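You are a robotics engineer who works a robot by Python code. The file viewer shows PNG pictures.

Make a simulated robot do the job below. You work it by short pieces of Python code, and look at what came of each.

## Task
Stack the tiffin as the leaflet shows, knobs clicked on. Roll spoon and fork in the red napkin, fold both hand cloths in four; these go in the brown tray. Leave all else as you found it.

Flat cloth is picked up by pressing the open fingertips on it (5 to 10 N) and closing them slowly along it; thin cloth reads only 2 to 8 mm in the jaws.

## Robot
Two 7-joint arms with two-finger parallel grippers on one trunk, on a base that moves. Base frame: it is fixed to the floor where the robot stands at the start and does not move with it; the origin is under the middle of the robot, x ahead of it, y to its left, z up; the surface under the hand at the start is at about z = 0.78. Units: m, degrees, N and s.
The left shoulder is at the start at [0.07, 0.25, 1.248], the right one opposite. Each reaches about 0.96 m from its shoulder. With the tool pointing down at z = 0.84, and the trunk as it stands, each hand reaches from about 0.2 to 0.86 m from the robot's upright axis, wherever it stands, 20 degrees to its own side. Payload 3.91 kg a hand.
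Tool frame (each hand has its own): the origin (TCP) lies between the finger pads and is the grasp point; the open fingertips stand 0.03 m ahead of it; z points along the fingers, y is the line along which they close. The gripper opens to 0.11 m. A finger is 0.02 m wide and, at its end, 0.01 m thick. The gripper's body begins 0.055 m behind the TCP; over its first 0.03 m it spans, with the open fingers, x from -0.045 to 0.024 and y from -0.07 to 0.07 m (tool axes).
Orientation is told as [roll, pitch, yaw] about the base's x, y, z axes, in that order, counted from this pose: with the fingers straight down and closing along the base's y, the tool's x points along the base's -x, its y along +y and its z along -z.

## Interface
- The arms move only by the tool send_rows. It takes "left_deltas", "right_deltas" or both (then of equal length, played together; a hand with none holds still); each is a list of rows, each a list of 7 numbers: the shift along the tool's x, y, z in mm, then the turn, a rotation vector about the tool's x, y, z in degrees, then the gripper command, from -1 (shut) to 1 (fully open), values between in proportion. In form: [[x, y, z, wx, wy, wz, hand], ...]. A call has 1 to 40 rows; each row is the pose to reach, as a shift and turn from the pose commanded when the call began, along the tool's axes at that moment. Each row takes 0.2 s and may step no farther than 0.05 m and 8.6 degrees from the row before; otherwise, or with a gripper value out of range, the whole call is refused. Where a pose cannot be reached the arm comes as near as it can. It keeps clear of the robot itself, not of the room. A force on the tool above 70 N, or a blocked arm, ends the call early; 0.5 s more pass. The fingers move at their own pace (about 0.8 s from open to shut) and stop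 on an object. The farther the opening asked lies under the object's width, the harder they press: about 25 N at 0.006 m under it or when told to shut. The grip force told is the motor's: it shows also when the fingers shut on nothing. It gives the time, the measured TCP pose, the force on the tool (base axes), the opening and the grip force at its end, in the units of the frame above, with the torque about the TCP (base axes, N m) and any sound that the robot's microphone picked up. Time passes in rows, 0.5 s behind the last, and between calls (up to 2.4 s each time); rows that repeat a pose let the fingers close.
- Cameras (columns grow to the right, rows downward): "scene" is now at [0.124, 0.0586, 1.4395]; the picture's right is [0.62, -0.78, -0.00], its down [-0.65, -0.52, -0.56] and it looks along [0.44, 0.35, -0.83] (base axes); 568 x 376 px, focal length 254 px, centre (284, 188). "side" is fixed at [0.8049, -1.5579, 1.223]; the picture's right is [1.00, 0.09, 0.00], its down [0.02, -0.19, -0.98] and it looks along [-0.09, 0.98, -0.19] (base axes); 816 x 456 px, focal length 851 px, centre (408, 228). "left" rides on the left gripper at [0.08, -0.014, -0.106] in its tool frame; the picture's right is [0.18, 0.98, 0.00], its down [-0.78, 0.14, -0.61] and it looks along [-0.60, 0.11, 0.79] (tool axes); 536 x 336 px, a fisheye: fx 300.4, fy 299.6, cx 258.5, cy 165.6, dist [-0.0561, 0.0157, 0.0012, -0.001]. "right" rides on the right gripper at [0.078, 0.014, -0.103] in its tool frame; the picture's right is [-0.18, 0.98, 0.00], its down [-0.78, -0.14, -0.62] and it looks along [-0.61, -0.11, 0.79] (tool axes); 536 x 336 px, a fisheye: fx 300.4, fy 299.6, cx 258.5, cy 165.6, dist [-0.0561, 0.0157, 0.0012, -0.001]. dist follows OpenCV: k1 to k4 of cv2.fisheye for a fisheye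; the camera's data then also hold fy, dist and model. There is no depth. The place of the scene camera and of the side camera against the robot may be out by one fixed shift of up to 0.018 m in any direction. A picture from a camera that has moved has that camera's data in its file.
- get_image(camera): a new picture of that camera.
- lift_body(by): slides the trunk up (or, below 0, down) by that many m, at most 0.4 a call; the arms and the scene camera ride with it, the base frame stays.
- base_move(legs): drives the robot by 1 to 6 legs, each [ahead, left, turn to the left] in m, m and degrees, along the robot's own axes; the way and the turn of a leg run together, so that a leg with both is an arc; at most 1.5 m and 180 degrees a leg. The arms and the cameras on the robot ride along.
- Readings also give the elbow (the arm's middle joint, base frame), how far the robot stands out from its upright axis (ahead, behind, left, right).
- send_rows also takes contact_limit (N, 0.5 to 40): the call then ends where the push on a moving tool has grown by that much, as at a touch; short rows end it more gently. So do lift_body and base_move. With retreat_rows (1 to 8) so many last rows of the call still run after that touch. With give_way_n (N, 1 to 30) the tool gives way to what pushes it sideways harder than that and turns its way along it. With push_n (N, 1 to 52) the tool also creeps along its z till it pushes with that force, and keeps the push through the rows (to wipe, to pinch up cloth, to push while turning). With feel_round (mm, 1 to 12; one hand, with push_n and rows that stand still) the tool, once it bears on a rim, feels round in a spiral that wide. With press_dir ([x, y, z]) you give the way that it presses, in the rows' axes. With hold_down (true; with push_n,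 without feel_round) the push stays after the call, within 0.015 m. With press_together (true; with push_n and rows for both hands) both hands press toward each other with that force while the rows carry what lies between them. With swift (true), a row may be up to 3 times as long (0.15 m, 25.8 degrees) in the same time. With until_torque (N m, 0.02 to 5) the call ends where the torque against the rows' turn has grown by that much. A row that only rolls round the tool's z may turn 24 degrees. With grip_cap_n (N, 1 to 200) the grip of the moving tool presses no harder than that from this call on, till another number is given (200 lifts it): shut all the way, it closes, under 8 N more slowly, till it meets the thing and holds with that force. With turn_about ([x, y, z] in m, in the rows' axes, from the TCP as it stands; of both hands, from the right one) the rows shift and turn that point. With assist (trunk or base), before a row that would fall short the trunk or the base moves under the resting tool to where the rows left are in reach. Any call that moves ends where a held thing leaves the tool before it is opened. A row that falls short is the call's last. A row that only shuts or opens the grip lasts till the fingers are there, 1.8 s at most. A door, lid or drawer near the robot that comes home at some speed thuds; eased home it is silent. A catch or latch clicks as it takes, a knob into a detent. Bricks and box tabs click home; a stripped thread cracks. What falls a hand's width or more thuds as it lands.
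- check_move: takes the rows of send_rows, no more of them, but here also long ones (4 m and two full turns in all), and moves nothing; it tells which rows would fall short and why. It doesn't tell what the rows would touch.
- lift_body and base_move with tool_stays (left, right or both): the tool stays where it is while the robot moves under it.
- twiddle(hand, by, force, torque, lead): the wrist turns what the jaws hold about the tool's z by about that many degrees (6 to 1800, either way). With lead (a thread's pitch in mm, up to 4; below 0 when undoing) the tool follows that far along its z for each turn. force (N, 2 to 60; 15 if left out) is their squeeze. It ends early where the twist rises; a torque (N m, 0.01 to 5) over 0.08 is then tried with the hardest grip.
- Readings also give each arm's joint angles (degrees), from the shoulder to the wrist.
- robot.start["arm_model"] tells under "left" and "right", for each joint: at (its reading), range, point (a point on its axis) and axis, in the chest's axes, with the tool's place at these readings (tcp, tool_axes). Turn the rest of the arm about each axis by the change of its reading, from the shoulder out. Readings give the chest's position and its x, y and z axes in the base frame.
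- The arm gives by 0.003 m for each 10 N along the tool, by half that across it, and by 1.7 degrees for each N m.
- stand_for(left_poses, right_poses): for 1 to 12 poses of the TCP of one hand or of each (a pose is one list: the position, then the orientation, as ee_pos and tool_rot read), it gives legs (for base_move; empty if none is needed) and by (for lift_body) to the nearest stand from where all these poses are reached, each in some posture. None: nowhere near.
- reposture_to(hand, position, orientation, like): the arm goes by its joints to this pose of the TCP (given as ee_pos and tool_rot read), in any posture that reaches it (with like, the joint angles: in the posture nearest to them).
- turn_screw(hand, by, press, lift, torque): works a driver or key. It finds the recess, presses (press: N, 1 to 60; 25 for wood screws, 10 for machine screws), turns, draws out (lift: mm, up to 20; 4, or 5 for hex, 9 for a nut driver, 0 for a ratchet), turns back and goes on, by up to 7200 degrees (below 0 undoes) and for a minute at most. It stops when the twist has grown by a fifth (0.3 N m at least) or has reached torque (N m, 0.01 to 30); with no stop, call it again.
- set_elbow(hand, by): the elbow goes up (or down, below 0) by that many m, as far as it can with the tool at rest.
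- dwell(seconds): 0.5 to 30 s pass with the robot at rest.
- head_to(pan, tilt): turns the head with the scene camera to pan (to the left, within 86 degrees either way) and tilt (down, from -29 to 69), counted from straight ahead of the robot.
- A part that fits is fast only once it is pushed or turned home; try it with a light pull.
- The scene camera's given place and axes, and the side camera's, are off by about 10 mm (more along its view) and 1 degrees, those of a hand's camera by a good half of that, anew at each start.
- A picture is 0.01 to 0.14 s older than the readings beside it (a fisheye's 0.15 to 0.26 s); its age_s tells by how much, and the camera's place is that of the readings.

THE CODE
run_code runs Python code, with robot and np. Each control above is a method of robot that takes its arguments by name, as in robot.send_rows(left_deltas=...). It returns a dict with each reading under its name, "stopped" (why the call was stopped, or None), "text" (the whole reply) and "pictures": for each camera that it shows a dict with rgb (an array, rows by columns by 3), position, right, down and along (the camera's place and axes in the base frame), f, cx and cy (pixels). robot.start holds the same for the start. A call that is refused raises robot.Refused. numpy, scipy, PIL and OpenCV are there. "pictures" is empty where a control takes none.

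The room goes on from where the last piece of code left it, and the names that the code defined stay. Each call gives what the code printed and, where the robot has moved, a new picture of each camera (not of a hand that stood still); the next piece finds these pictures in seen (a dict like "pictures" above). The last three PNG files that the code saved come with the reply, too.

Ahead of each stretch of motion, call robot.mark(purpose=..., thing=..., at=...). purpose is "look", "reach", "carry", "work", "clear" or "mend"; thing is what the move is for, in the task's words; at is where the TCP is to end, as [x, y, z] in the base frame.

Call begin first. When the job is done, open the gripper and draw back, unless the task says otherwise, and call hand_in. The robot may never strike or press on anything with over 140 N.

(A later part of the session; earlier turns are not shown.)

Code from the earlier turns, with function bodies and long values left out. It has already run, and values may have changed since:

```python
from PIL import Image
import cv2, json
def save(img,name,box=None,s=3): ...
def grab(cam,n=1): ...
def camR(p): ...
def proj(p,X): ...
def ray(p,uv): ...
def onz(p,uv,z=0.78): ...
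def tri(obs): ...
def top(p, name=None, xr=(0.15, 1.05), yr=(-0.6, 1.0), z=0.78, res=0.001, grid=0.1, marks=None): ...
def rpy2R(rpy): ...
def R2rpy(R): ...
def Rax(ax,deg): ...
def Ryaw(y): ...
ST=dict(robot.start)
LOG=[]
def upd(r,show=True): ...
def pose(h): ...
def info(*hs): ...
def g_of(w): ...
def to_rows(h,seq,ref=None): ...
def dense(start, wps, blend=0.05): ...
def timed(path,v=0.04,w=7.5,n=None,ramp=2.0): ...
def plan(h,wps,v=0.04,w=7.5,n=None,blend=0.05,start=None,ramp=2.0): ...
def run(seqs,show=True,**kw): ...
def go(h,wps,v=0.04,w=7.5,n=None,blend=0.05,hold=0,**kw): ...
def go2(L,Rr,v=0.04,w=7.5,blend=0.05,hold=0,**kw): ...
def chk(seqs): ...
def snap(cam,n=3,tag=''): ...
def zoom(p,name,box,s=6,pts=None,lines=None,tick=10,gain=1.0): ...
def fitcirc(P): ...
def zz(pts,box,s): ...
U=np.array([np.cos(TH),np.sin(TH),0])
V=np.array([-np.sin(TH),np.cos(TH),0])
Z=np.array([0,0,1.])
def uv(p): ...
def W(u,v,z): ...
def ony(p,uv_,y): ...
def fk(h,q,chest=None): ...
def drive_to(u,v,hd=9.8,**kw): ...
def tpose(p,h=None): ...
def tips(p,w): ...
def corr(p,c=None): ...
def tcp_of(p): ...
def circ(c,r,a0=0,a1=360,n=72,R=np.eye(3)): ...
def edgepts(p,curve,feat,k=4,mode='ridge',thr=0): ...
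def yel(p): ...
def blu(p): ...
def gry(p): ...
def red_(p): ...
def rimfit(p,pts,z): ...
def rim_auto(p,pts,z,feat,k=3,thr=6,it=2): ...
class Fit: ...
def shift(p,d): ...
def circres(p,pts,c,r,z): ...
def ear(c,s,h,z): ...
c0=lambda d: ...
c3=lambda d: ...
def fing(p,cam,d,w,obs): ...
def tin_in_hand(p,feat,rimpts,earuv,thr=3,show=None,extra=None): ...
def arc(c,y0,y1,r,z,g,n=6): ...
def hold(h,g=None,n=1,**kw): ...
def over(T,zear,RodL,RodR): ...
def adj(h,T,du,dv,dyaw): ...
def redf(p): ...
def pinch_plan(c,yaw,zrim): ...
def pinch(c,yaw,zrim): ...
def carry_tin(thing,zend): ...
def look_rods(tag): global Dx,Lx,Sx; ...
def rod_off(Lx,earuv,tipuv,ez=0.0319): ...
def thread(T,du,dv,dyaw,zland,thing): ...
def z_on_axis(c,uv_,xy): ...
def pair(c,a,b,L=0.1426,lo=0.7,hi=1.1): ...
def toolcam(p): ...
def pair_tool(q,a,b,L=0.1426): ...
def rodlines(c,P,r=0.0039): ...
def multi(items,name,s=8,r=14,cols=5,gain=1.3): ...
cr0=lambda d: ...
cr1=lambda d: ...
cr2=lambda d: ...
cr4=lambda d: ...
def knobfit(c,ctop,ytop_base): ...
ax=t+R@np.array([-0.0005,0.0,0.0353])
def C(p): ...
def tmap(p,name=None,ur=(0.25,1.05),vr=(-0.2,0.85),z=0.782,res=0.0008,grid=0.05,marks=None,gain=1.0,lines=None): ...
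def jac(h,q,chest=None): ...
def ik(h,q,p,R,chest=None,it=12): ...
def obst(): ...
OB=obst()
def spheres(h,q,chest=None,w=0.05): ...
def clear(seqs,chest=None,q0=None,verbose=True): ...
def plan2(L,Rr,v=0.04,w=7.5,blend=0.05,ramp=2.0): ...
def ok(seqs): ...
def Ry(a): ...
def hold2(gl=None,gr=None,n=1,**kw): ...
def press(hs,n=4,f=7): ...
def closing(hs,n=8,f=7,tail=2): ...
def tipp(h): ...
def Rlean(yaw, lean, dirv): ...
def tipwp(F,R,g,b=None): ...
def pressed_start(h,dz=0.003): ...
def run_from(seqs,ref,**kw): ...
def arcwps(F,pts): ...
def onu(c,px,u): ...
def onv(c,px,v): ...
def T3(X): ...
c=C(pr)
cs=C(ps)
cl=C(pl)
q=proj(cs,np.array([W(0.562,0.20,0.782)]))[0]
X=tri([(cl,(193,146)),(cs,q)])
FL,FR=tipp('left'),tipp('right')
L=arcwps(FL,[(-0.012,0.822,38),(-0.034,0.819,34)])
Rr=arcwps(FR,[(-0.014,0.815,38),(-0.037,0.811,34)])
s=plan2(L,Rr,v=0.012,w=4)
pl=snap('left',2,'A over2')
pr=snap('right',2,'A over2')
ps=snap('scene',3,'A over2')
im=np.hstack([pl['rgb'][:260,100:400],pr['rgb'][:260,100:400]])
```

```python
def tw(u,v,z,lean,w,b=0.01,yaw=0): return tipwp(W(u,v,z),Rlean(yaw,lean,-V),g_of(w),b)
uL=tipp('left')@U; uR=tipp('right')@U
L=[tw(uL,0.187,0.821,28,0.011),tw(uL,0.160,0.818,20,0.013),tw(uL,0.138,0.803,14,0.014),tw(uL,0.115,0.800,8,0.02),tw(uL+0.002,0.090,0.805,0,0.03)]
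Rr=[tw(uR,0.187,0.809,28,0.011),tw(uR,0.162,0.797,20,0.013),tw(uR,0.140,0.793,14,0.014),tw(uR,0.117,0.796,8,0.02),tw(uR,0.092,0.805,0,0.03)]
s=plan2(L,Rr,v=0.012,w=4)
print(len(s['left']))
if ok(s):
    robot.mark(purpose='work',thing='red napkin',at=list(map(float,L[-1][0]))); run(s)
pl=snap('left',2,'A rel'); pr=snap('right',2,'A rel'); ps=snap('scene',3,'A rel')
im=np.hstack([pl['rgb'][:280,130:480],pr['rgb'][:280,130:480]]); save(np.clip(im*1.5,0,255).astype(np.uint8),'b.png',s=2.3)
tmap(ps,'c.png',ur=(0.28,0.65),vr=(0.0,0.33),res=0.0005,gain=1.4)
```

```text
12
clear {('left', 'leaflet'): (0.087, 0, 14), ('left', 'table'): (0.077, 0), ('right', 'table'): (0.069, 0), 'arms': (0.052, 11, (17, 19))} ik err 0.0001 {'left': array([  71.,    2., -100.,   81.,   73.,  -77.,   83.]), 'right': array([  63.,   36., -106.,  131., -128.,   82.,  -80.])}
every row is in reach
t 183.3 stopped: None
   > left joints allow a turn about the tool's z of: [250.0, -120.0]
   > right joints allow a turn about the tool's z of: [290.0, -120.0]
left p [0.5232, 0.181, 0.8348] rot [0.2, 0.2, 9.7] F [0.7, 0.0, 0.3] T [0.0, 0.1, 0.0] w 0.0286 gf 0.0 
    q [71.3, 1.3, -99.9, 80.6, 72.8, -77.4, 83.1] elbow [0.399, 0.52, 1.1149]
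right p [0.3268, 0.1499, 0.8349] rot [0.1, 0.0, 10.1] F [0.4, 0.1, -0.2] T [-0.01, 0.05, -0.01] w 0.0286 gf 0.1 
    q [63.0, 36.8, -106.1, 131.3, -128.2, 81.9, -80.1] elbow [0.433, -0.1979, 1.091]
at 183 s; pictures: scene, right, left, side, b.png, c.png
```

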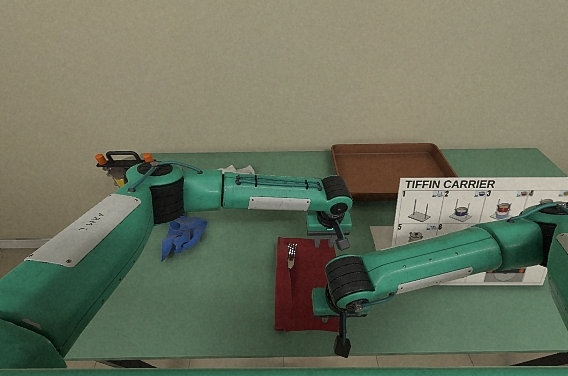

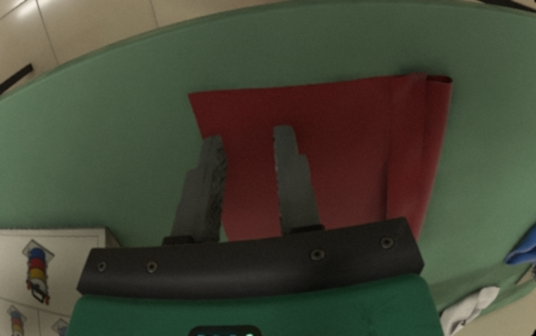

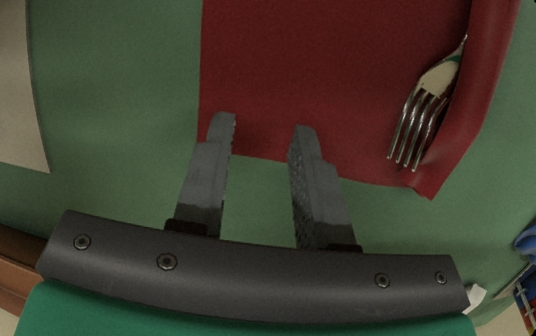

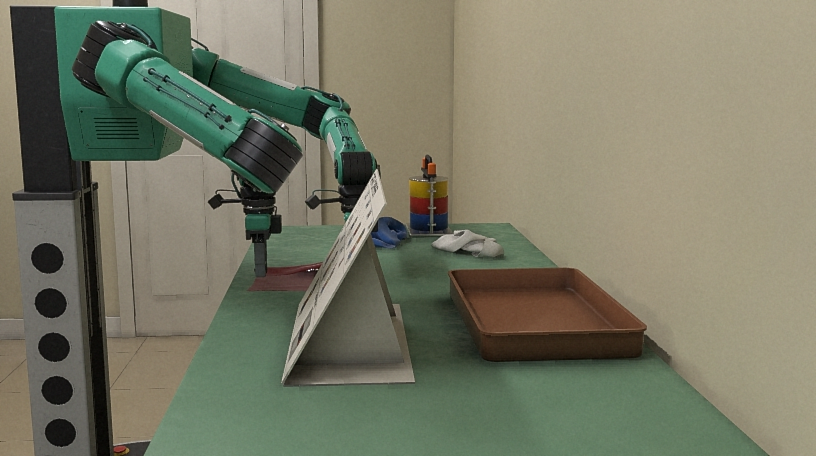

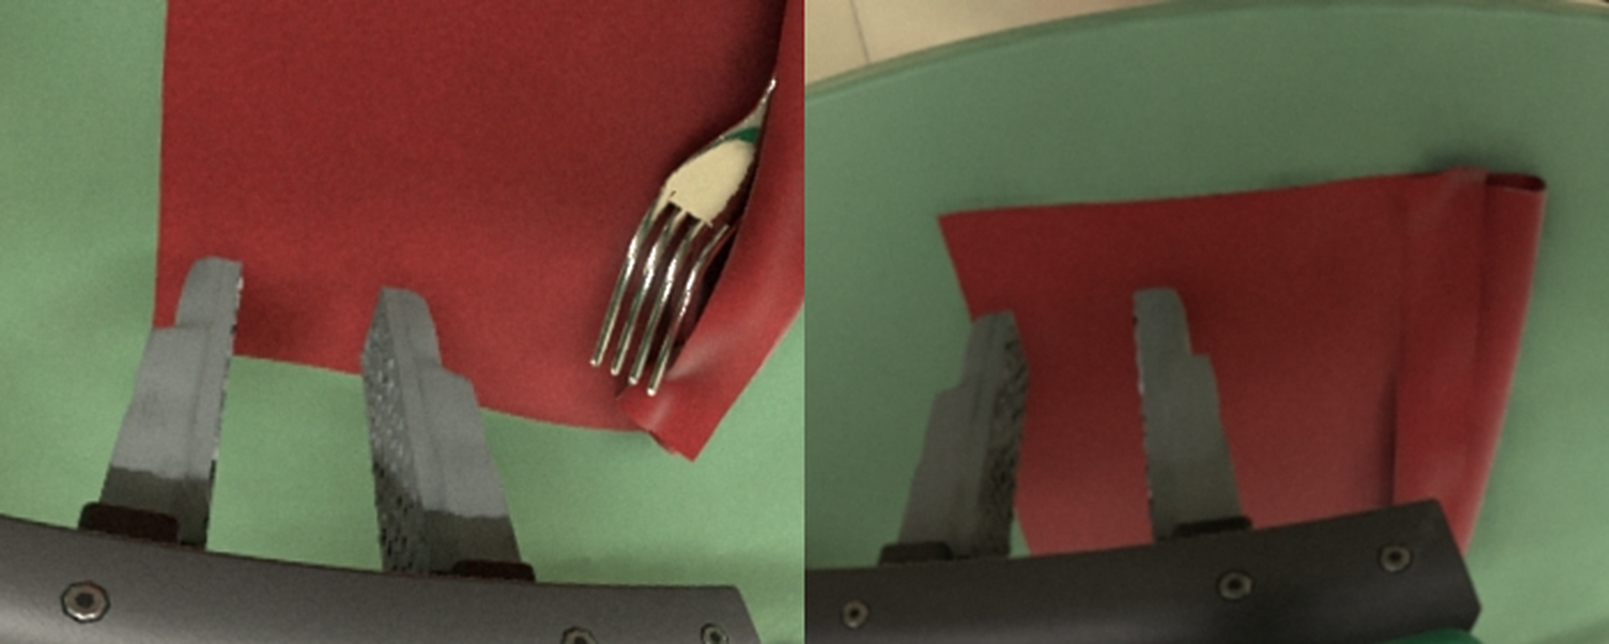

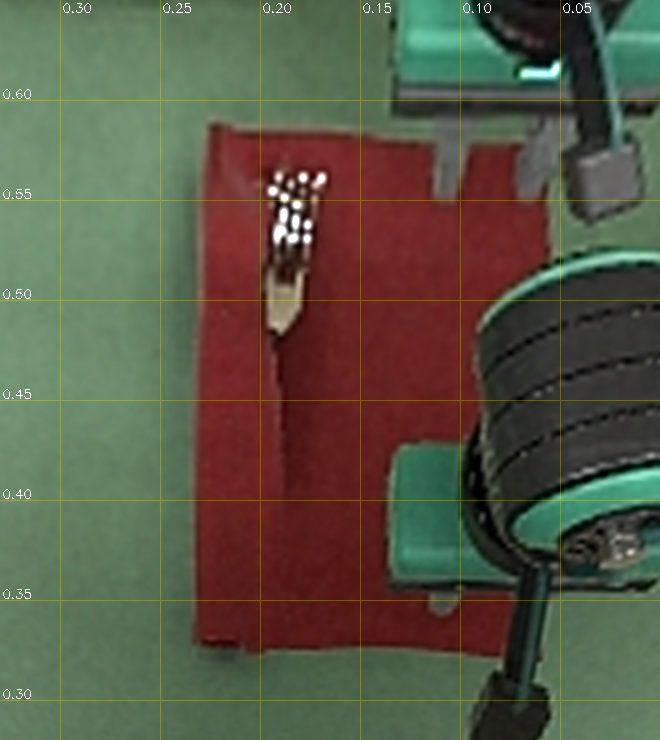

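```python
zoom(pl,'a.png',(370,0,536,215),5,gain=1.9)
zoom(pr,'b.png',(360,55,480,235),6,gain=2.3)
pd=snap('side',3,'A rel'); c=C(pd); q=proj(c,np.array([W(0.43,0.2,0.8)]))
zoom(pd,'c.png',(q[0][0]-70,q[0][1]-30,q[0][0]+40,q[0][1]+35),10,gain=1.5)
```

```text
at 183 s; pictures: a.png, b.png, c.png
```

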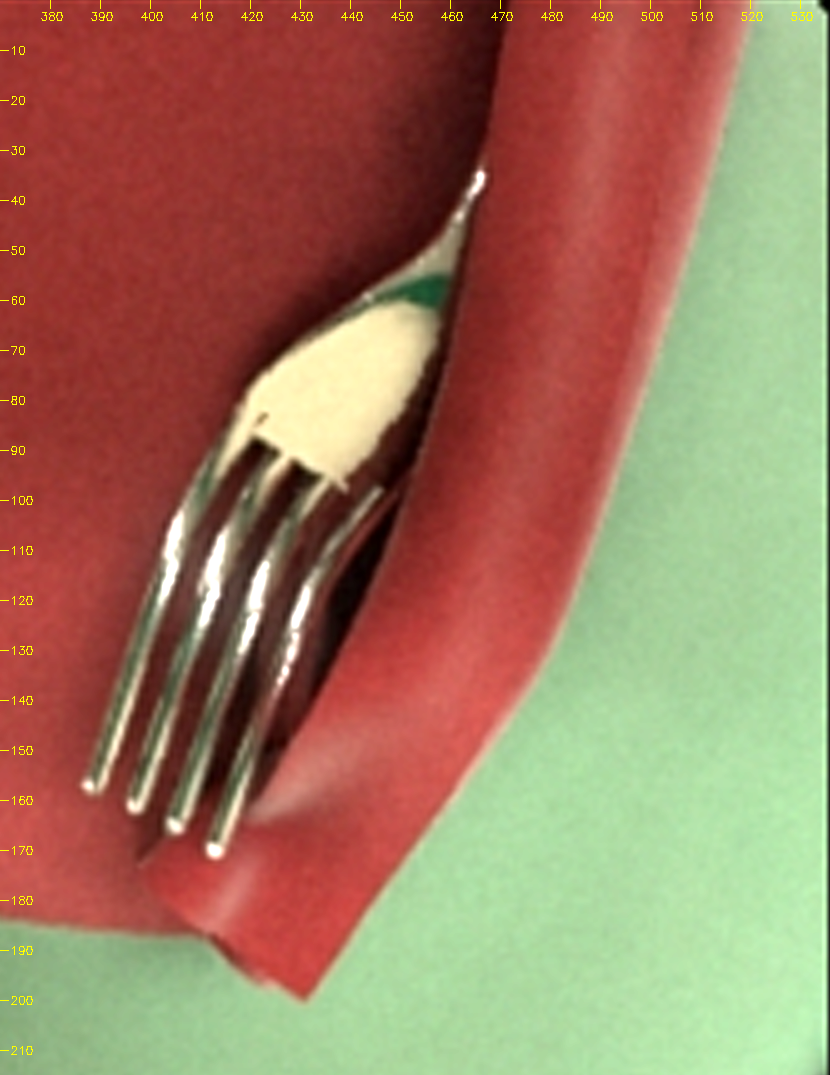

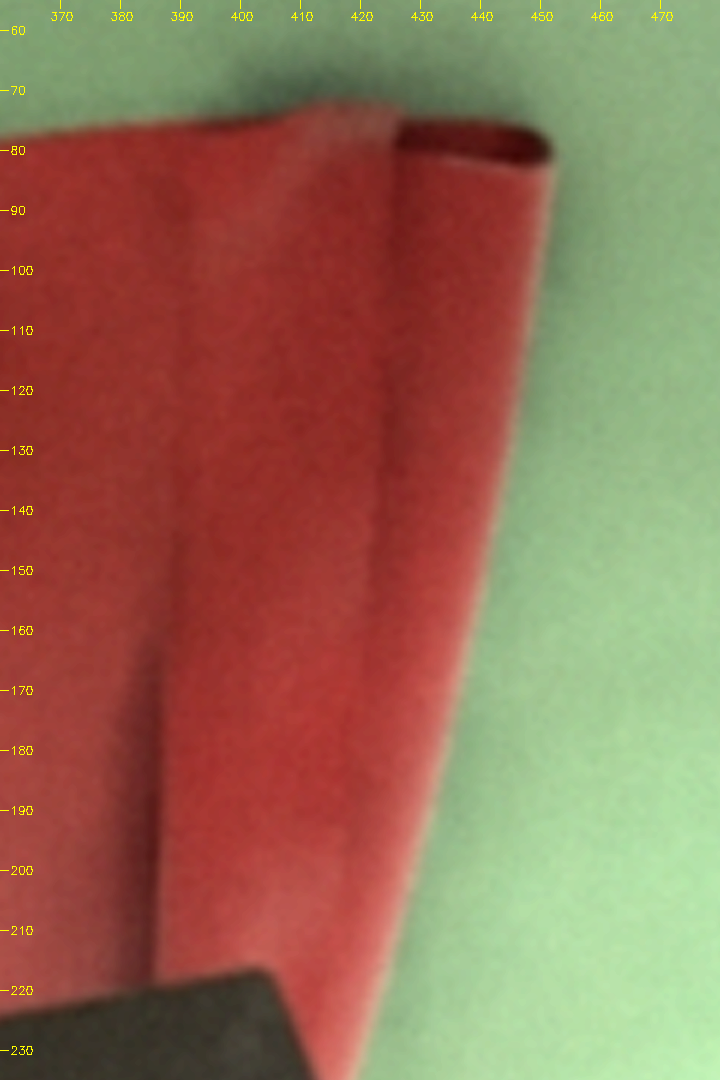

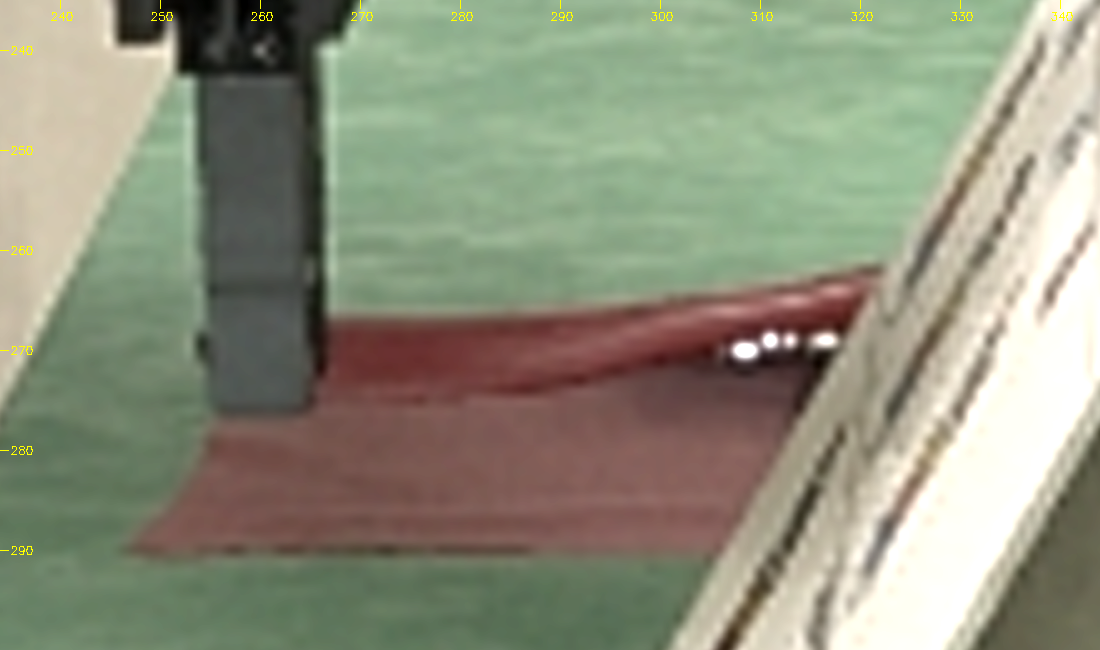

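```python
cl,cr=C(pl),C(pr)
def redmask(p):
    a=p['rgb'].astype(float); return (a[...,0]-a[...,1])/(a.sum(-1)+10)>0.08
def outline(p,mask,z=0.7815,k=1):
    cs_,_=cv2.findContours(mask.astype(np.uint8),cv2.RETR_EXTERNAL,cv2.CHAIN_APPROX_NONE); c=max(cs_,key=cv2.contourArea)[:,0,:].astype(float)
    return T3(onz(C(p),c[::k],z))
import matplotlib; matplotlib.use('Agg'); import matplotlib.pyplot as plt
fig,ax=plt.subplots(figsize=(9,10))
for p,col in((pl,'b'),(pr,'r'),(ps,'k')):
    m=redmask(p)
    if p is ps: m[:225]=0; m[:,345:]=0
    o=outline(p,m); ax.plot(o[:,1],o[:,0],col+'.',ms=2)
ax.set_xlim(0.27,0.02); ax.set_ylim(0.3,0.61); ax.set_aspect('equal'); ax.set_xticks(np.arange(0.02,0.27,0.02)); ax.set_yticks(np.arange(0.3,0.61,0.02)); ax.grid(); plt.tight_layout(); plt.savefig('a.png',dpi=90)
print(T3(tipp('left')),T3(tipp('right')))
```

```text
Traceback (most recent call last):
  File "code92", line 7, in <module>
    import matplotlib; matplotlib.use('Agg'); import matplotlib.pyplot as plt
    ^^^^^^^^^^^^^^^^^
ModuleNotFoundError: No module named 'matplotlib'
at 183 s; pictures: none, as the robot has not moved
```

```python
def plot2(sets,name,ur,vr,res=0.0004,grid=0.02):
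    H,Wd=int((ur[1]-ur[0])/res),int((vr[1]-vr[0])/res); im=np.full((H,Wd,3),255,np.uint8); P=lambda u,v:(int(round((vr[1]-v)/res)),int(round((ur[1]-u)/res)))
    for u in np.arange(np.ceil(ur[0]/grid),ur[1]/grid)*grid: cv2.line(im,P(u,vr[1]),P(u,vr[0]),(210,210,210),1); cv2.putText(im,'%.2f'%u,(2,P(u,0)[1]-2),0,0.4,(0,0,0),1)
    for v in np.arange(np.ceil(vr[0]/grid),vr[1]/grid)*grid: cv2.line(im,P(ur[0],v),P(ur[1],v),(210,210,210),1); cv2.putText(im,'%.2f'%v,(P(0,v)[0]+2,12),0,0.4,(0,0,0),1)
    for o,col in sets:
        for q in o: cv2.circle(im,P(q[0],q[1]),1,col,-1)
    Image.fromarray(im).save(name)
S=[]
for p,col in((pl,(0,0,255)),(pr,(255,0,0)),(ps,(0,0,0))):
    m=redmask(p)
    if p is ps: m[:225]=0; m[:,345:]=0
    S.append((outline(p,m),col))
plot2(S,'a.png',(0.3,0.61),(0.02,0.27))
print(T3(tipp('left')),T3(tipp('right')))
```

```text
[0.5463 0.0894 0.8048] [0.3475 0.0921 0.8049]
at 183 s; pictures: a.png
```

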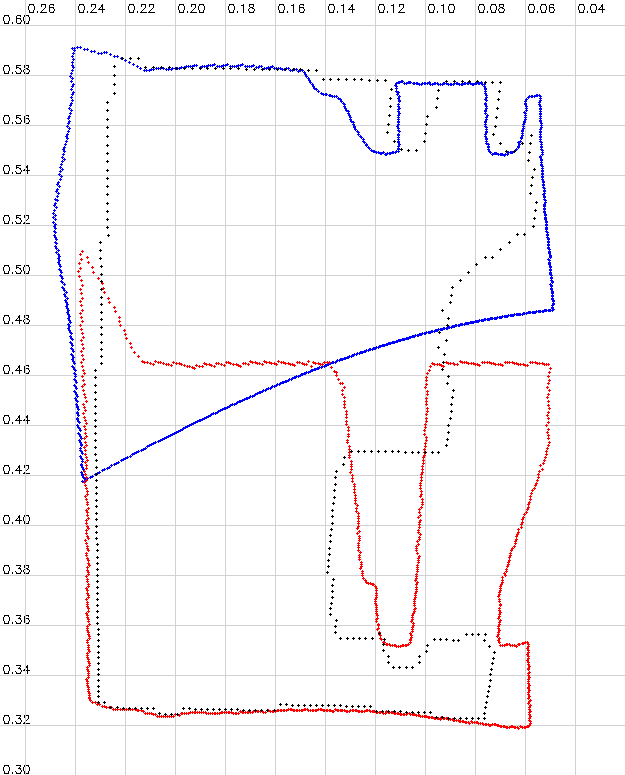

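```python
L=[tw(0.560,0.0735,0.7925,0,0.027,0.004),tw(0.560,0.0735,0.7835,0,0.027)]
Rr=[tw(0.337,0.0765,0.7925,0,0.027,0.004),tw(0.337,0.0765,0.7835,0,0.027)]
s=plan2(L,Rr,v=0.012,w=4,ramp=1.5)
if ok(s):
    robot.mark(purpose='reach',thing='red napkin',at=list(map(float,L[-1][0]))); run(s)
    press(['left','right'],4)
    closing(['left','right'],7)
pl=snap('left',2,'B pinch'); pr=snap('right',2,'B pinch'); ps=snap('scene',3,'B pinch')
im=np.hstack([pl['rgb'][:280,150:520],pr['rgb'][:280,150:520]]); save(np.clip(im*1.5,0,255).astype(np.uint8),'b.png',s=2.3)
tmap(ps,'c.png',ur=(0.28,0.65),vr=(0.0,0.33),res=0.0005,gain=1.4)
print(T3(tipp('left')),T3(tipp('right')))
```

```text
clear {('left', 'leaflet'): (0.083, 2, 20), ('left', 'table'): (0.08, 4), ('right', 'table'): (0.08, 4), 'arms': (0.054, 0, (17, 19))} ik err 0.0001 {'left': array([  69.,   -2., -100.,   74.,   72.,  -75.,   80.]), 'right': array([  61.,   39., -108.,  131., -132.,   80.,  -81.])}
every row is in reach
t 184.6 stopped: None
   > left joints allow a turn about the tool's z of: [250.0, -120.0]
   > right joints allow a turn about the tool's z of: [300.0, -120.0]
left p [0.5396, 0.168, 0.8136] rot [-0.2, -0.2, 9.8] F [0.7, -0.1, 0.5] T [0.02, 0.1, 0.0] w 0.0286 gf 0.0 
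    q [69.9, -1.7, -101.0, 74.1, 72.6, -74.8, 80.3] elbow [0.3982, 0.4979, 1.107]
right p [0.3189, 0.1318, 0.8131] rot [0.1, 0.1, 9.6] F [0.4, 0.3, -0.2] T [-0.03, 0.06, 0.0] w 0.0286 gf 0.0 
    q [60.6, 39.2, -108.3, 131.1, -132.2, 79.7, -80.4] elbow [0.4199, -0.214, 1.084]
t 186.1 stopped: None
   > left joints allow a turn about the tool's z of: [250.0, -120.0]
   > right joints allow a turn about the tool's z of: [300.0, -120.0]
left p [0.5392, 0.1672, 0.8081] rot [-0.2, -0.2, 9.7] F [0.6, -0.1, 7.7] T [0.02, 0.1, 0.0] w 0.0268 gf 0.0 
    q [69.3, -2.0, -101.1, 73.2, 72.2, -74.5, 80.0] elbow [0.3969, 0.496, 1.103]
right p [0.3182, 0.1331, 0.8098] rot [0.3, 0.1, 9.6] F [0.9, -0.9, 10.9] T [0.02, 0.11, -0.01] w 0.0256 gf 0.2 
    q [60.3, 39.1, -108.3, 130.5, -132.4, 79.2, -80.7] elbow [0.4191, -0.2141, 1.0819]
t 189.5 stopped: None
   > left joints allow a turn about the tool's z of: [250.0, -120.0]
   > right joints allow a turn about the tool's z of: [300.0, -120.0]
left p [0.5395, 0.1674, 0.8081] rot [-0.3, 0.0, 9.8] F [-0.2, 0.8, 7.7] T [0.05, 0.07, 0.0] w 0.0018 gf 24.7 
    q [69.2, -1.9, -100.9, 73.2, 72.3, -74.6, 79.8] elbow [0.397, 0.4969, 1.102]
right p [0.3182, 0.1331, 0.8099] rot [-0.1, 0.0, 9.7] F [1.3, -0.6, 5.6] T [-0.01, 0.1, 0.0] w 0.0018 gf 24.4 
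    q [60.3, 38.9, -108.4, 130.6, -132.6, 79.7, -80.5] elbow [0.42, -0.2131, 1.082]
[0.5601 0.073  0.7781] [0.3362 0.0769 0.7799]
at 190 s; pictures: scene, right, left, side, b.png, c.png
```

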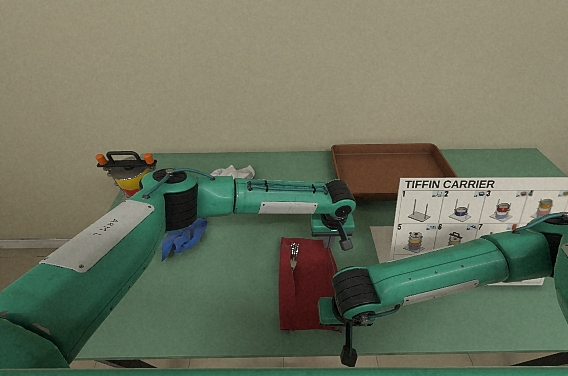

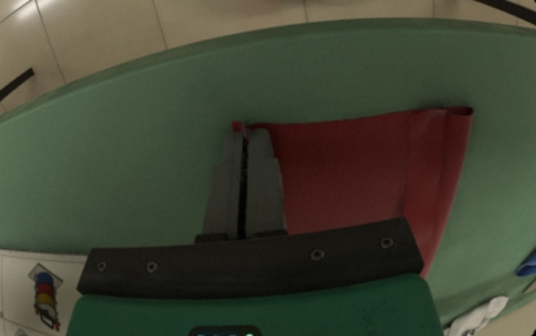

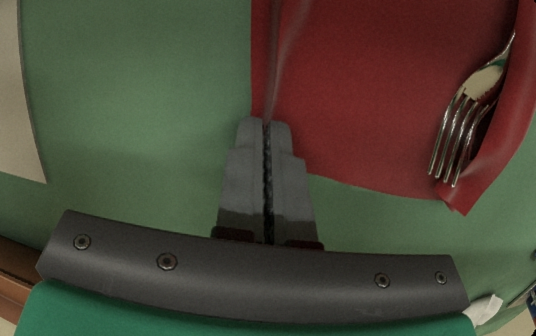

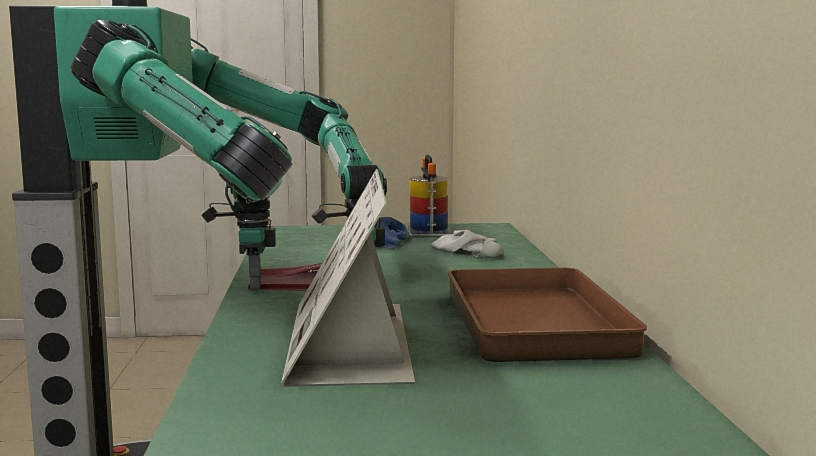

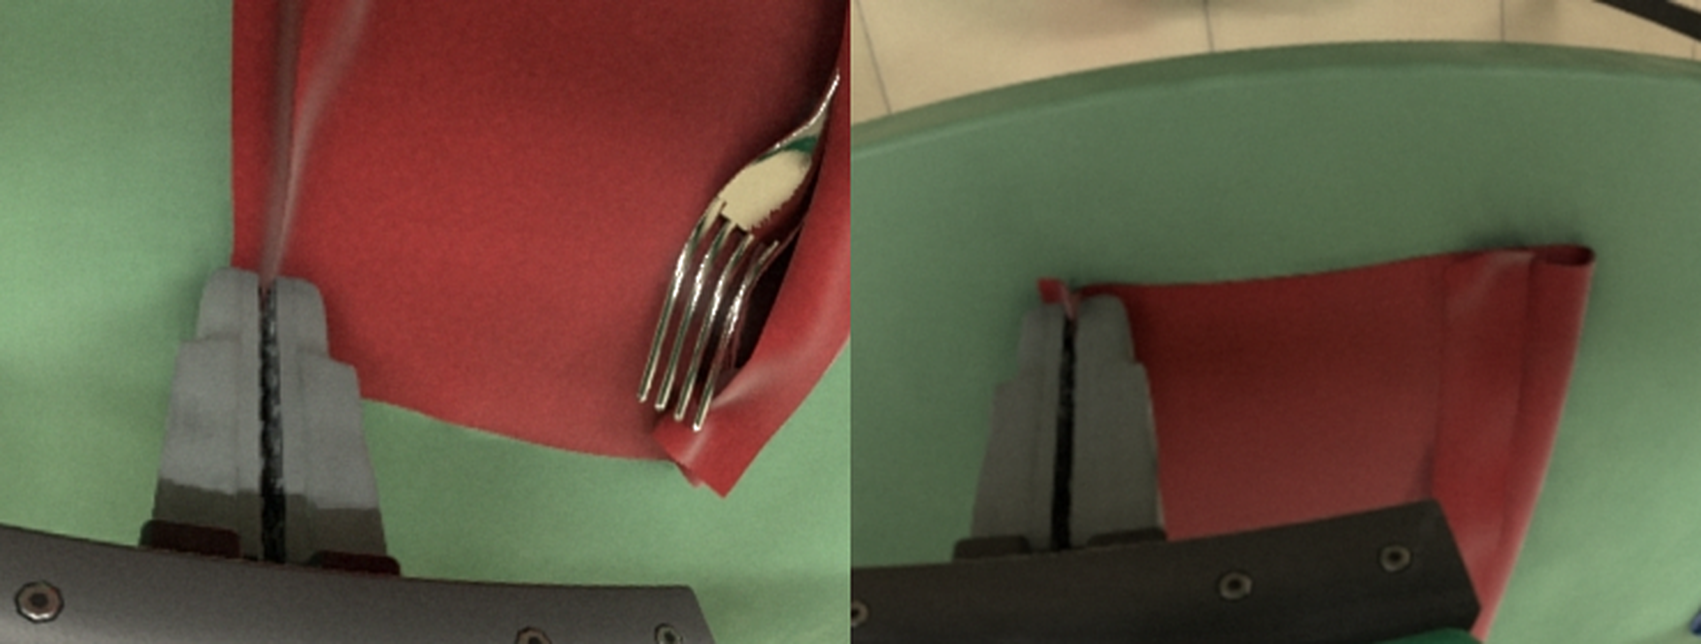

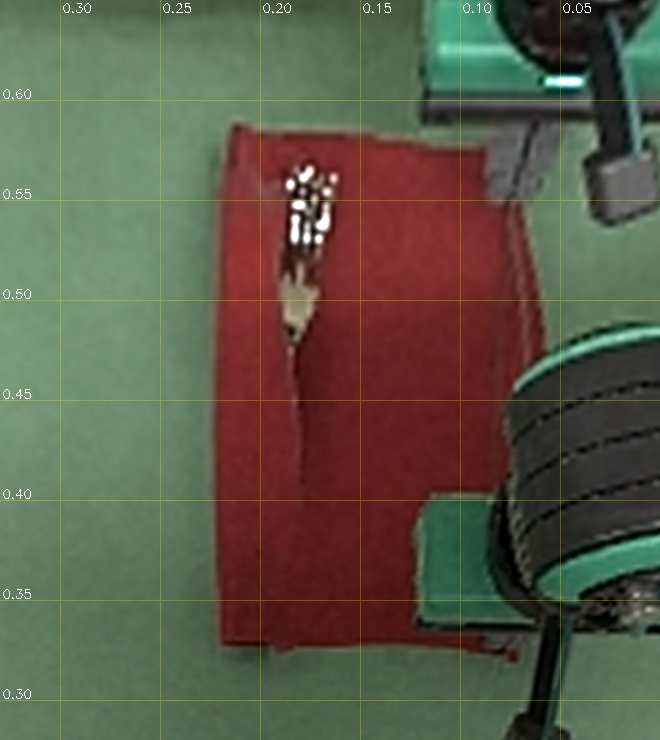

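```python
ref={h:pressed_start(h) for h in('left','right')}
def path(u,vend): return [tw(u,0.080,0.795,0,0,0.01),tw(u,0.115,0.842,0,0,0.02),tw(u,0.175,0.864,0,0,0.03),tw(u,0.235,0.842,0,0,0.02),tw(u,vend-0.004,0.808,0,0,0.01),tw(u,vend,0.791,0,0)]
L=path(0.560,0.267); Rr=path(0.336,0.272)
n=15; s={'left':plan('left',L,n=n,start=ref['left']),'right':plan('right',Rr,n=n,start=ref['right'])}
if ok(s):
    robot.mark(purpose='work',thing='red napkin',at=list(map(float,L[-1][0]))); run_from(s,ref)
pl=snap('left',2,'B over'); pr=snap('right',2,'B over'); ps=snap('scene',3,'B over')
im=np.hstack([pl['rgb'][:280,30:380],pr['rgb'][:280,30:380]]); save(np.clip(im*1.7,0,255).astype(np.uint8),'b.png',s=2.3)
tmap(ps,'c.png',ur=(0.28,0.65),vr=(0.05,0.35),res=0.0005,gain=1.4)
print(T3(tipp('left')),T3(tipp('right')))
```

```text
clear {('left', 'leaflet'): (0.087, 0, 20), ('left', 'table'): (0.076, 0), ('right', 'leaflet'): (0.07, 13, 5), ('right', 'table'): (0.078, 0), 'arms': (0.073, 1, (17, 19))} ik err 0.0 {'left': array([  72.,   25., -102.,   96.,   71.,  -73.,   76.]), 'right': array([  59.,    8., -103.,  113., -125.,   87.,  -71.])}
every row is in reach
t 193.7 stopped: None
   > left joints allow a turn about the tool's z of: [250.0, -100.0]
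   > right joints allow a turn about the tool's z of: [270.0, -120.0]
left p [0.5065, 0.3589, 0.8222] rot [0.2, 0.1, 9.7] F [0.3, 0.1, 0.4] T [-0.03, 0.05, 0.0] w 0.0018 gf 25.1 
    q [71.6, 24.7, -101.5, 96.3, 70.3, -73.7, 76.5] elbow [0.346, 0.6731, 1.1261]
right p [0.2859, 0.3243, 0.8221] rot [0.0, 0.1, 9.7] F [0.4, 0.0, 0.0] T [0.0, 0.04, -0.01] w 0.0018 gf 25.4 
    q [59.8, 8.1, -103.5, 113.8, -124.6, 87.3, -70.1] elbow [0.4499, -0.0059, 1.042]
[0.5601 0.2676 0.7922] [0.3369 0.2709 0.7921]
at 194 s; pictures: scene, right, left, side, b.png, c.png
```

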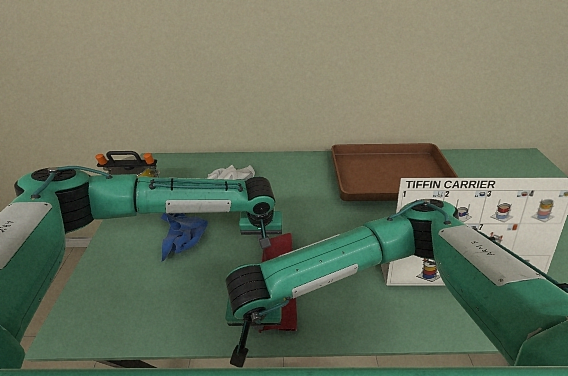

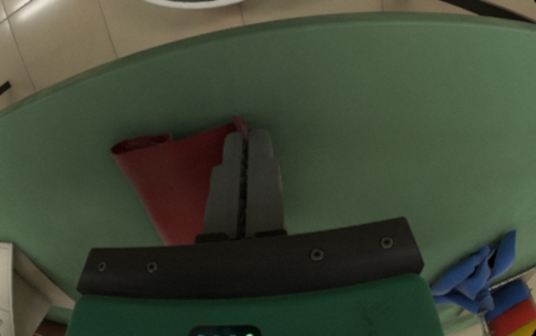

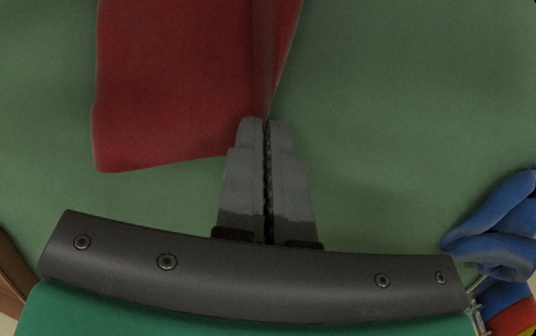

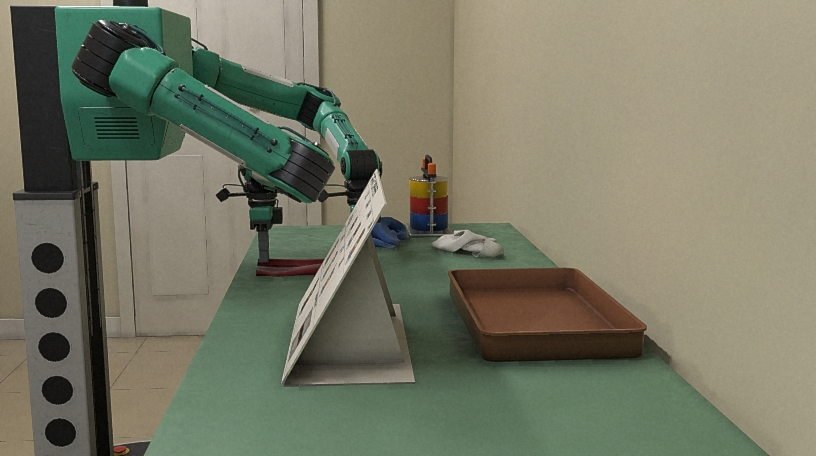

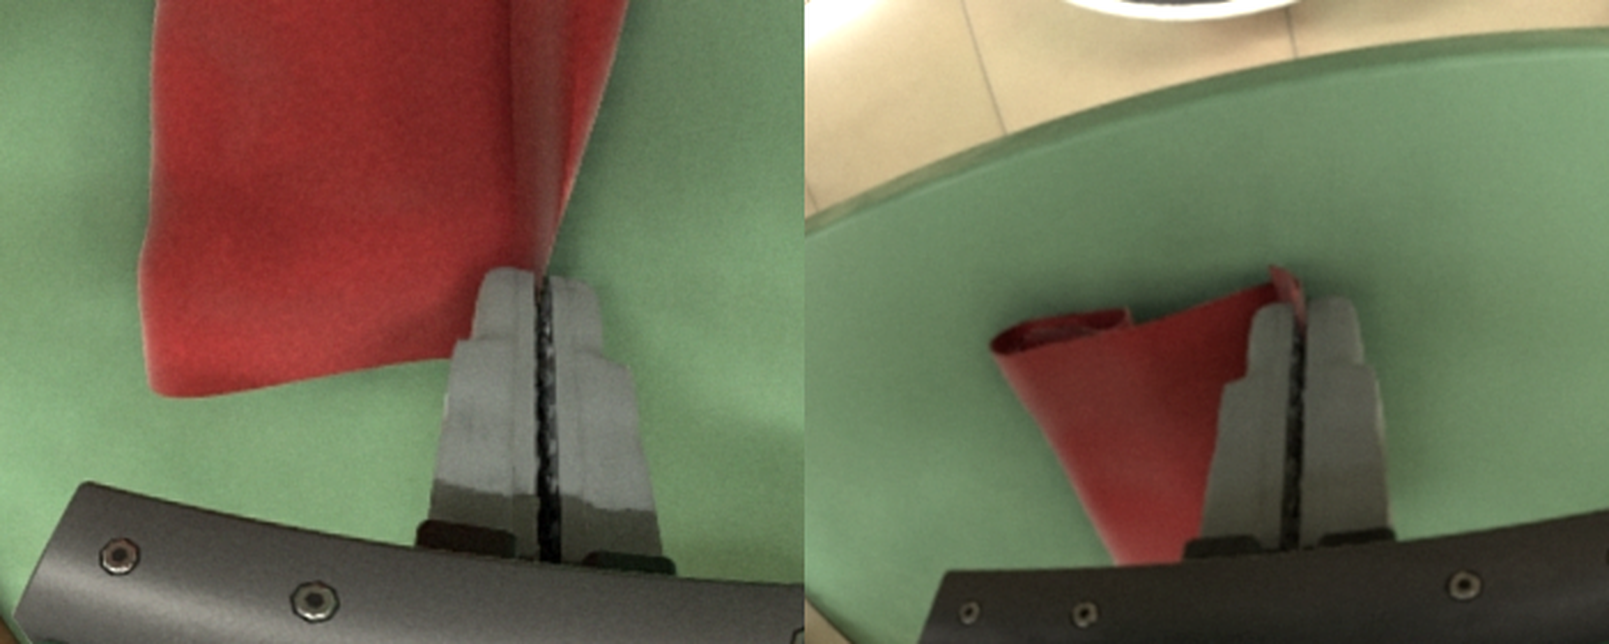

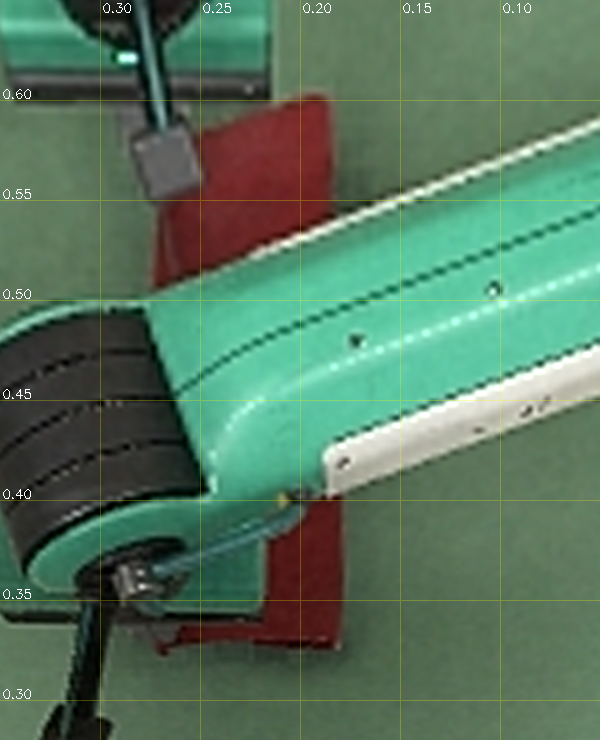

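```python
print({k:(len(v),T3(v.min(0)),) for k,v in OB.items()})
print([k for k in ST.keys()])
print({k:ST[k] for k in ST if 'chest' in k or 'base' in k})
```

```text
{'leaflet': (276, array([ 0.3616, -0.4738,  0.78  ])), 'tiffin': (161, array([0.6907, 0.6176, 0.79  ])), 'tray': (88, array([ 0.6562, -0.3931,  0.835 ]))}
['stopped', 'text', 'time_s', 'left_ee_pos', 'left_tool_rot', 'left_force', 'left_wrist_torque', 'left_grip_width', 'left_gripper_force', 'left_joint angles', 'left_elbow', 'right_ee_pos', 'right_tool_rot', 'right_force', 'right_wrist_torque', 'right_grip_width', 'right_gripper_force', 'right_joint angles', 'right_elbow', 'trunk travel left (down, up)', 'robot x, y, heading', 'stands out', 'chest position', 'chest axes', 'head pan, tilt', 'pictures', 'arm_model', "right joints allow a turn about the tool's z of", 'last', "left joints allow a turn about the tool's z of", 'left_mean force', 'right_mean force', 'stopped in row 8 (left hand)', 'stopped in row 3 (left hand)', 'stopped in row 6 (left hand)', 'stopped in row 14 (left hand)', 'stopped in row 11 (left hand)', 'stopped in row 10 (left hand)', 'heard', 'stopped in row 9 (right hand)']
{'chest position': [0.0012, 0.2112, 1.2469], 'chest axes': [[0.9863, 0.1647, -0.0039], [-0.1647, 0.9863, -0.0004], [0.0037, 0.001, 1.0]]}
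at 194 s; pictures: none, as the robot has not moved
```

```python
A0=np.array([U,V,Z]).T
def chest_at(u,v,dz,hd=9.8): return (W(u,v,1.247+dz),Rax(Z,hd-9.8)@A0)
print(ST['trunk travel left (down, up)'],ST['stands out'])
_,_,pts=fk('right',ST['right_joint angles']); print(T3(pts), np.linalg.norm(pts[3]-pts[1]),np.linalg.norm(pts[5]-pts[3]))
LF=OB['leaflet']
def swivel_clear(sh,wr,L1=0.402,L2=0.387):
    d=np.linalg.norm(wr-sh)
    if d>0.772: return d,None
    a=(L1**2-L2**2+d*d)/(2*d); r=np.sqrt(L1**2-a*a); e=(wr-sh)/d; dn=-Z+(Z@e)*e; dn/=np.linalg.norm(dn); sd=np.cross(e,dn); out=[]
    for ang in(-60,-30,0,30,60):
        el=sh+a*e+r*(np.cos(np.radians(ang))*dn+np.sin(np.radians(ang))*sd)
        P=np.vstack([sh+(el-sh)*s for s in np.linspace(0,1,12)]+[el+(wr-el)*s for s in np.linspace(0,1,12)])
        out.append(np.linalg.norm(P[:,None]-LF[None],axis=2).min()-0.055)
    return round(d,3),np.round(out,3)
for (u,v,dz) in [(0.22,0.22,0.15),(0.25,0.2,0.2),(0.28,0.2,0.2),(0.28,0.15,0.25),(0.28,0.1,0.25)]:
    sh=W(u+0.07,v-0.25,1.248+dz); print((u,v,dz))
    for t in[(0.93,-0.16),(0.82,-0.11),(0.82,-0.29),(0.76,-0.29)]: print('   ',t,swivel_clear(sh,W(t[0],t[1],1.01)))
```

```text
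[-0.682, 0.258] [0.58, 0.29, 0.47, 0.36]
[[ 0.1031  0.0312  1.2469]
 [ 0.1027 -0.0444  1.2468]
 [ 0.2052 -0.0619  1.1868]
 [ 0.4445 -0.0832  1.0416]
 [ 0.42    0.0332  1.025 ]
 [ 0.3347  0.2695  1.0136]
 [ 0.3347  0.2697  0.9586]] 0.40050873746777976 0.3704589024929143
(0.22, 0.22, 0.15)
    (0.93, -0.16) (np.float64(0.76), array([0.049, 0.02 , 0.01 , 0.026, 0.071]))
    (0.82, -0.11) (np.float64(0.662), array([-0.013, -0.042, -0.044,  0.004,  0.058]))
    (0.82, -0.29) (np.float64(0.706), array([-0.007, -0.036, -0.044, -0.028,  0.025]))
    (0.76, -0.29) (np.float64(0.663), array([-0.033, -0.046, -0.048, -0.045,  0.003]))
(0.25, 0.2, 0.2)
    (0.93, -0.16) (np.float64(0.759), array([0.073, 0.044, 0.036, 0.05 , 0.09 ]))
    (0.82, -0.11) (np.float64(0.667), array([ 0.008, -0.03 , -0.039,  0.001,  0.059]))
    (0.82, -0.29) (np.float64(0.707), array([ 0.009, -0.019, -0.028, -0.007,  0.048]))
    (0.76, -0.29) (np.float64(0.666), array([-0.018, -0.043, -0.04 , -0.031,  0.024]))
(0.28, 0.2, 0.2)
    (0.93, -0.16) (np.float64(0.735), array([0.062, 0.023, 0.011, 0.035, 0.095]))
    (0.82, -0.11) (np.float64(0.645), array([ 0.006, -0.034, -0.04 ,  0.005,  0.068]))
    (0.82, -0.29) (np.float64(0.686), array([ 0.006, -0.026, -0.033, -0.012,  0.053]))
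    (0.76, -0.29) (np.float64(0.646), array([-0.019, -0.047, -0.044, -0.035,  0.031]))
(0.28, 0.15, 0.25)
    (0.93, -0.16) (np.float64(0.76), array([0.1  , 0.071, 0.062, 0.075, 0.108]))
    (0.82, -0.11) (np.float64(0.678), array([ 0.035, -0.006, -0.017,  0.   ,  0.054]))
    (0.82, -0.29) (np.float64(0.704), array([ 0.027, -0.   , -0.009,  0.014,  0.065]))
    (0.76, -0.29) (np.float64(0.665), array([-0.003, -0.029, -0.031, -0.013,  0.037]))
(0.28, 0.1, 0.25)
    (0.93, -0.16) (np.float64(0.758), array([0.102, 0.07 , 0.059, 0.071, 0.103]))
    (0.82, -0.11) (np.float64(0.679), array([ 0.04 , -0.004, -0.017, -0.006,  0.04 ]))
    (0.82, -0.29) (np.float64(0.692), array([ 0.026, -0.004, -0.014,  0.006,  0.056]))
    (0.76, -0.29) (np.float64(0.653), array([-0.003, -0.03 , -0.035, -0.019,  0.028]))
at 194 s; pictures: none, as the robot has not moved
```

```python
for i,p in enumerate(LOG[:80]):
    if p['cam']=='scene': print(i,p['tag'],T3(p['position']),np.round(p['along'],2))
p0=robot.start['pictures']['scene']; save(p0['rgb'],'a.png',s=2.2)
ps=LOG[112]; print(ps['cam'],ps['tag'])
tmap(ps,'b.png',ur=(0.65,1.1),vr=(-0.5,0.1),z=0.785,res=0.0006,gain=1.3)
c=C(LOG[106])
for px in [(103,362),(140,366),(513,364),(566,356)]: print(px,[T3(onu(c,px,u)) for u in (0.32,0.36)])
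```

```text
2 start [0.1322 0.0366 1.4395] [ 0.44  0.35 -0.83]
4 leaflet [ 0.1427 -0.0515  1.4533] [ 0.65 -0.17 -0.74]
7 A [0.3118 0.1419 1.4533] [ 0.62  0.25 -0.74]
12 hover blue [0.3149 0.1396 1.4533] [ 0.62  0.25 -0.74]
22 B [0.3177 0.4449 1.4533] [ 0.62  0.25 -0.74]
27 over [0.3184 0.4437 1.4532] [ 0.62  0.25 -0.74]
30 thr [0.3184 0.4437 1.4532] [ 0.62  0.25 -0.74]
37 red over [0.3185 0.4436 1.4535] [ 0.62  0.25 -0.74]
43 yellow over [0.3185 0.4437 1.4527] [ 0.62  0.25 -0.74]
58 bar over [0.3186 0.4434 1.4521] [ 0.62  0.25 -0.74]
61 bar down [0.3184 0.4436 1.452 ] [ 0.62  0.25 -0.74]
74 knob over [0.3196 0.4474 1.452 ] [ 0.62  0.25 -0.75]
78 tiffin done [0.3187 0.4454 1.451 ] [ 0.62  0.25 -0.74]
scene A over2
(103, 362) [array([0.32 , 0.818, 0.449]), array([0.36  , 0.9713, 0.1942])]
(140, 366) [array([0.32  , 0.7317, 0.3602]), array([0.36  , 0.8633, 0.0832])]
(513, 364) [array([ 0.32  , -0.6778,  0.2691]), array([ 0.36  , -0.8992, -0.0308])]
(566, 356) [array([ 0.32  , -0.7616,  0.4211]), array([ 0.36  , -1.0041,  0.1594])]
at 194 s; pictures: a.png, b.png
```

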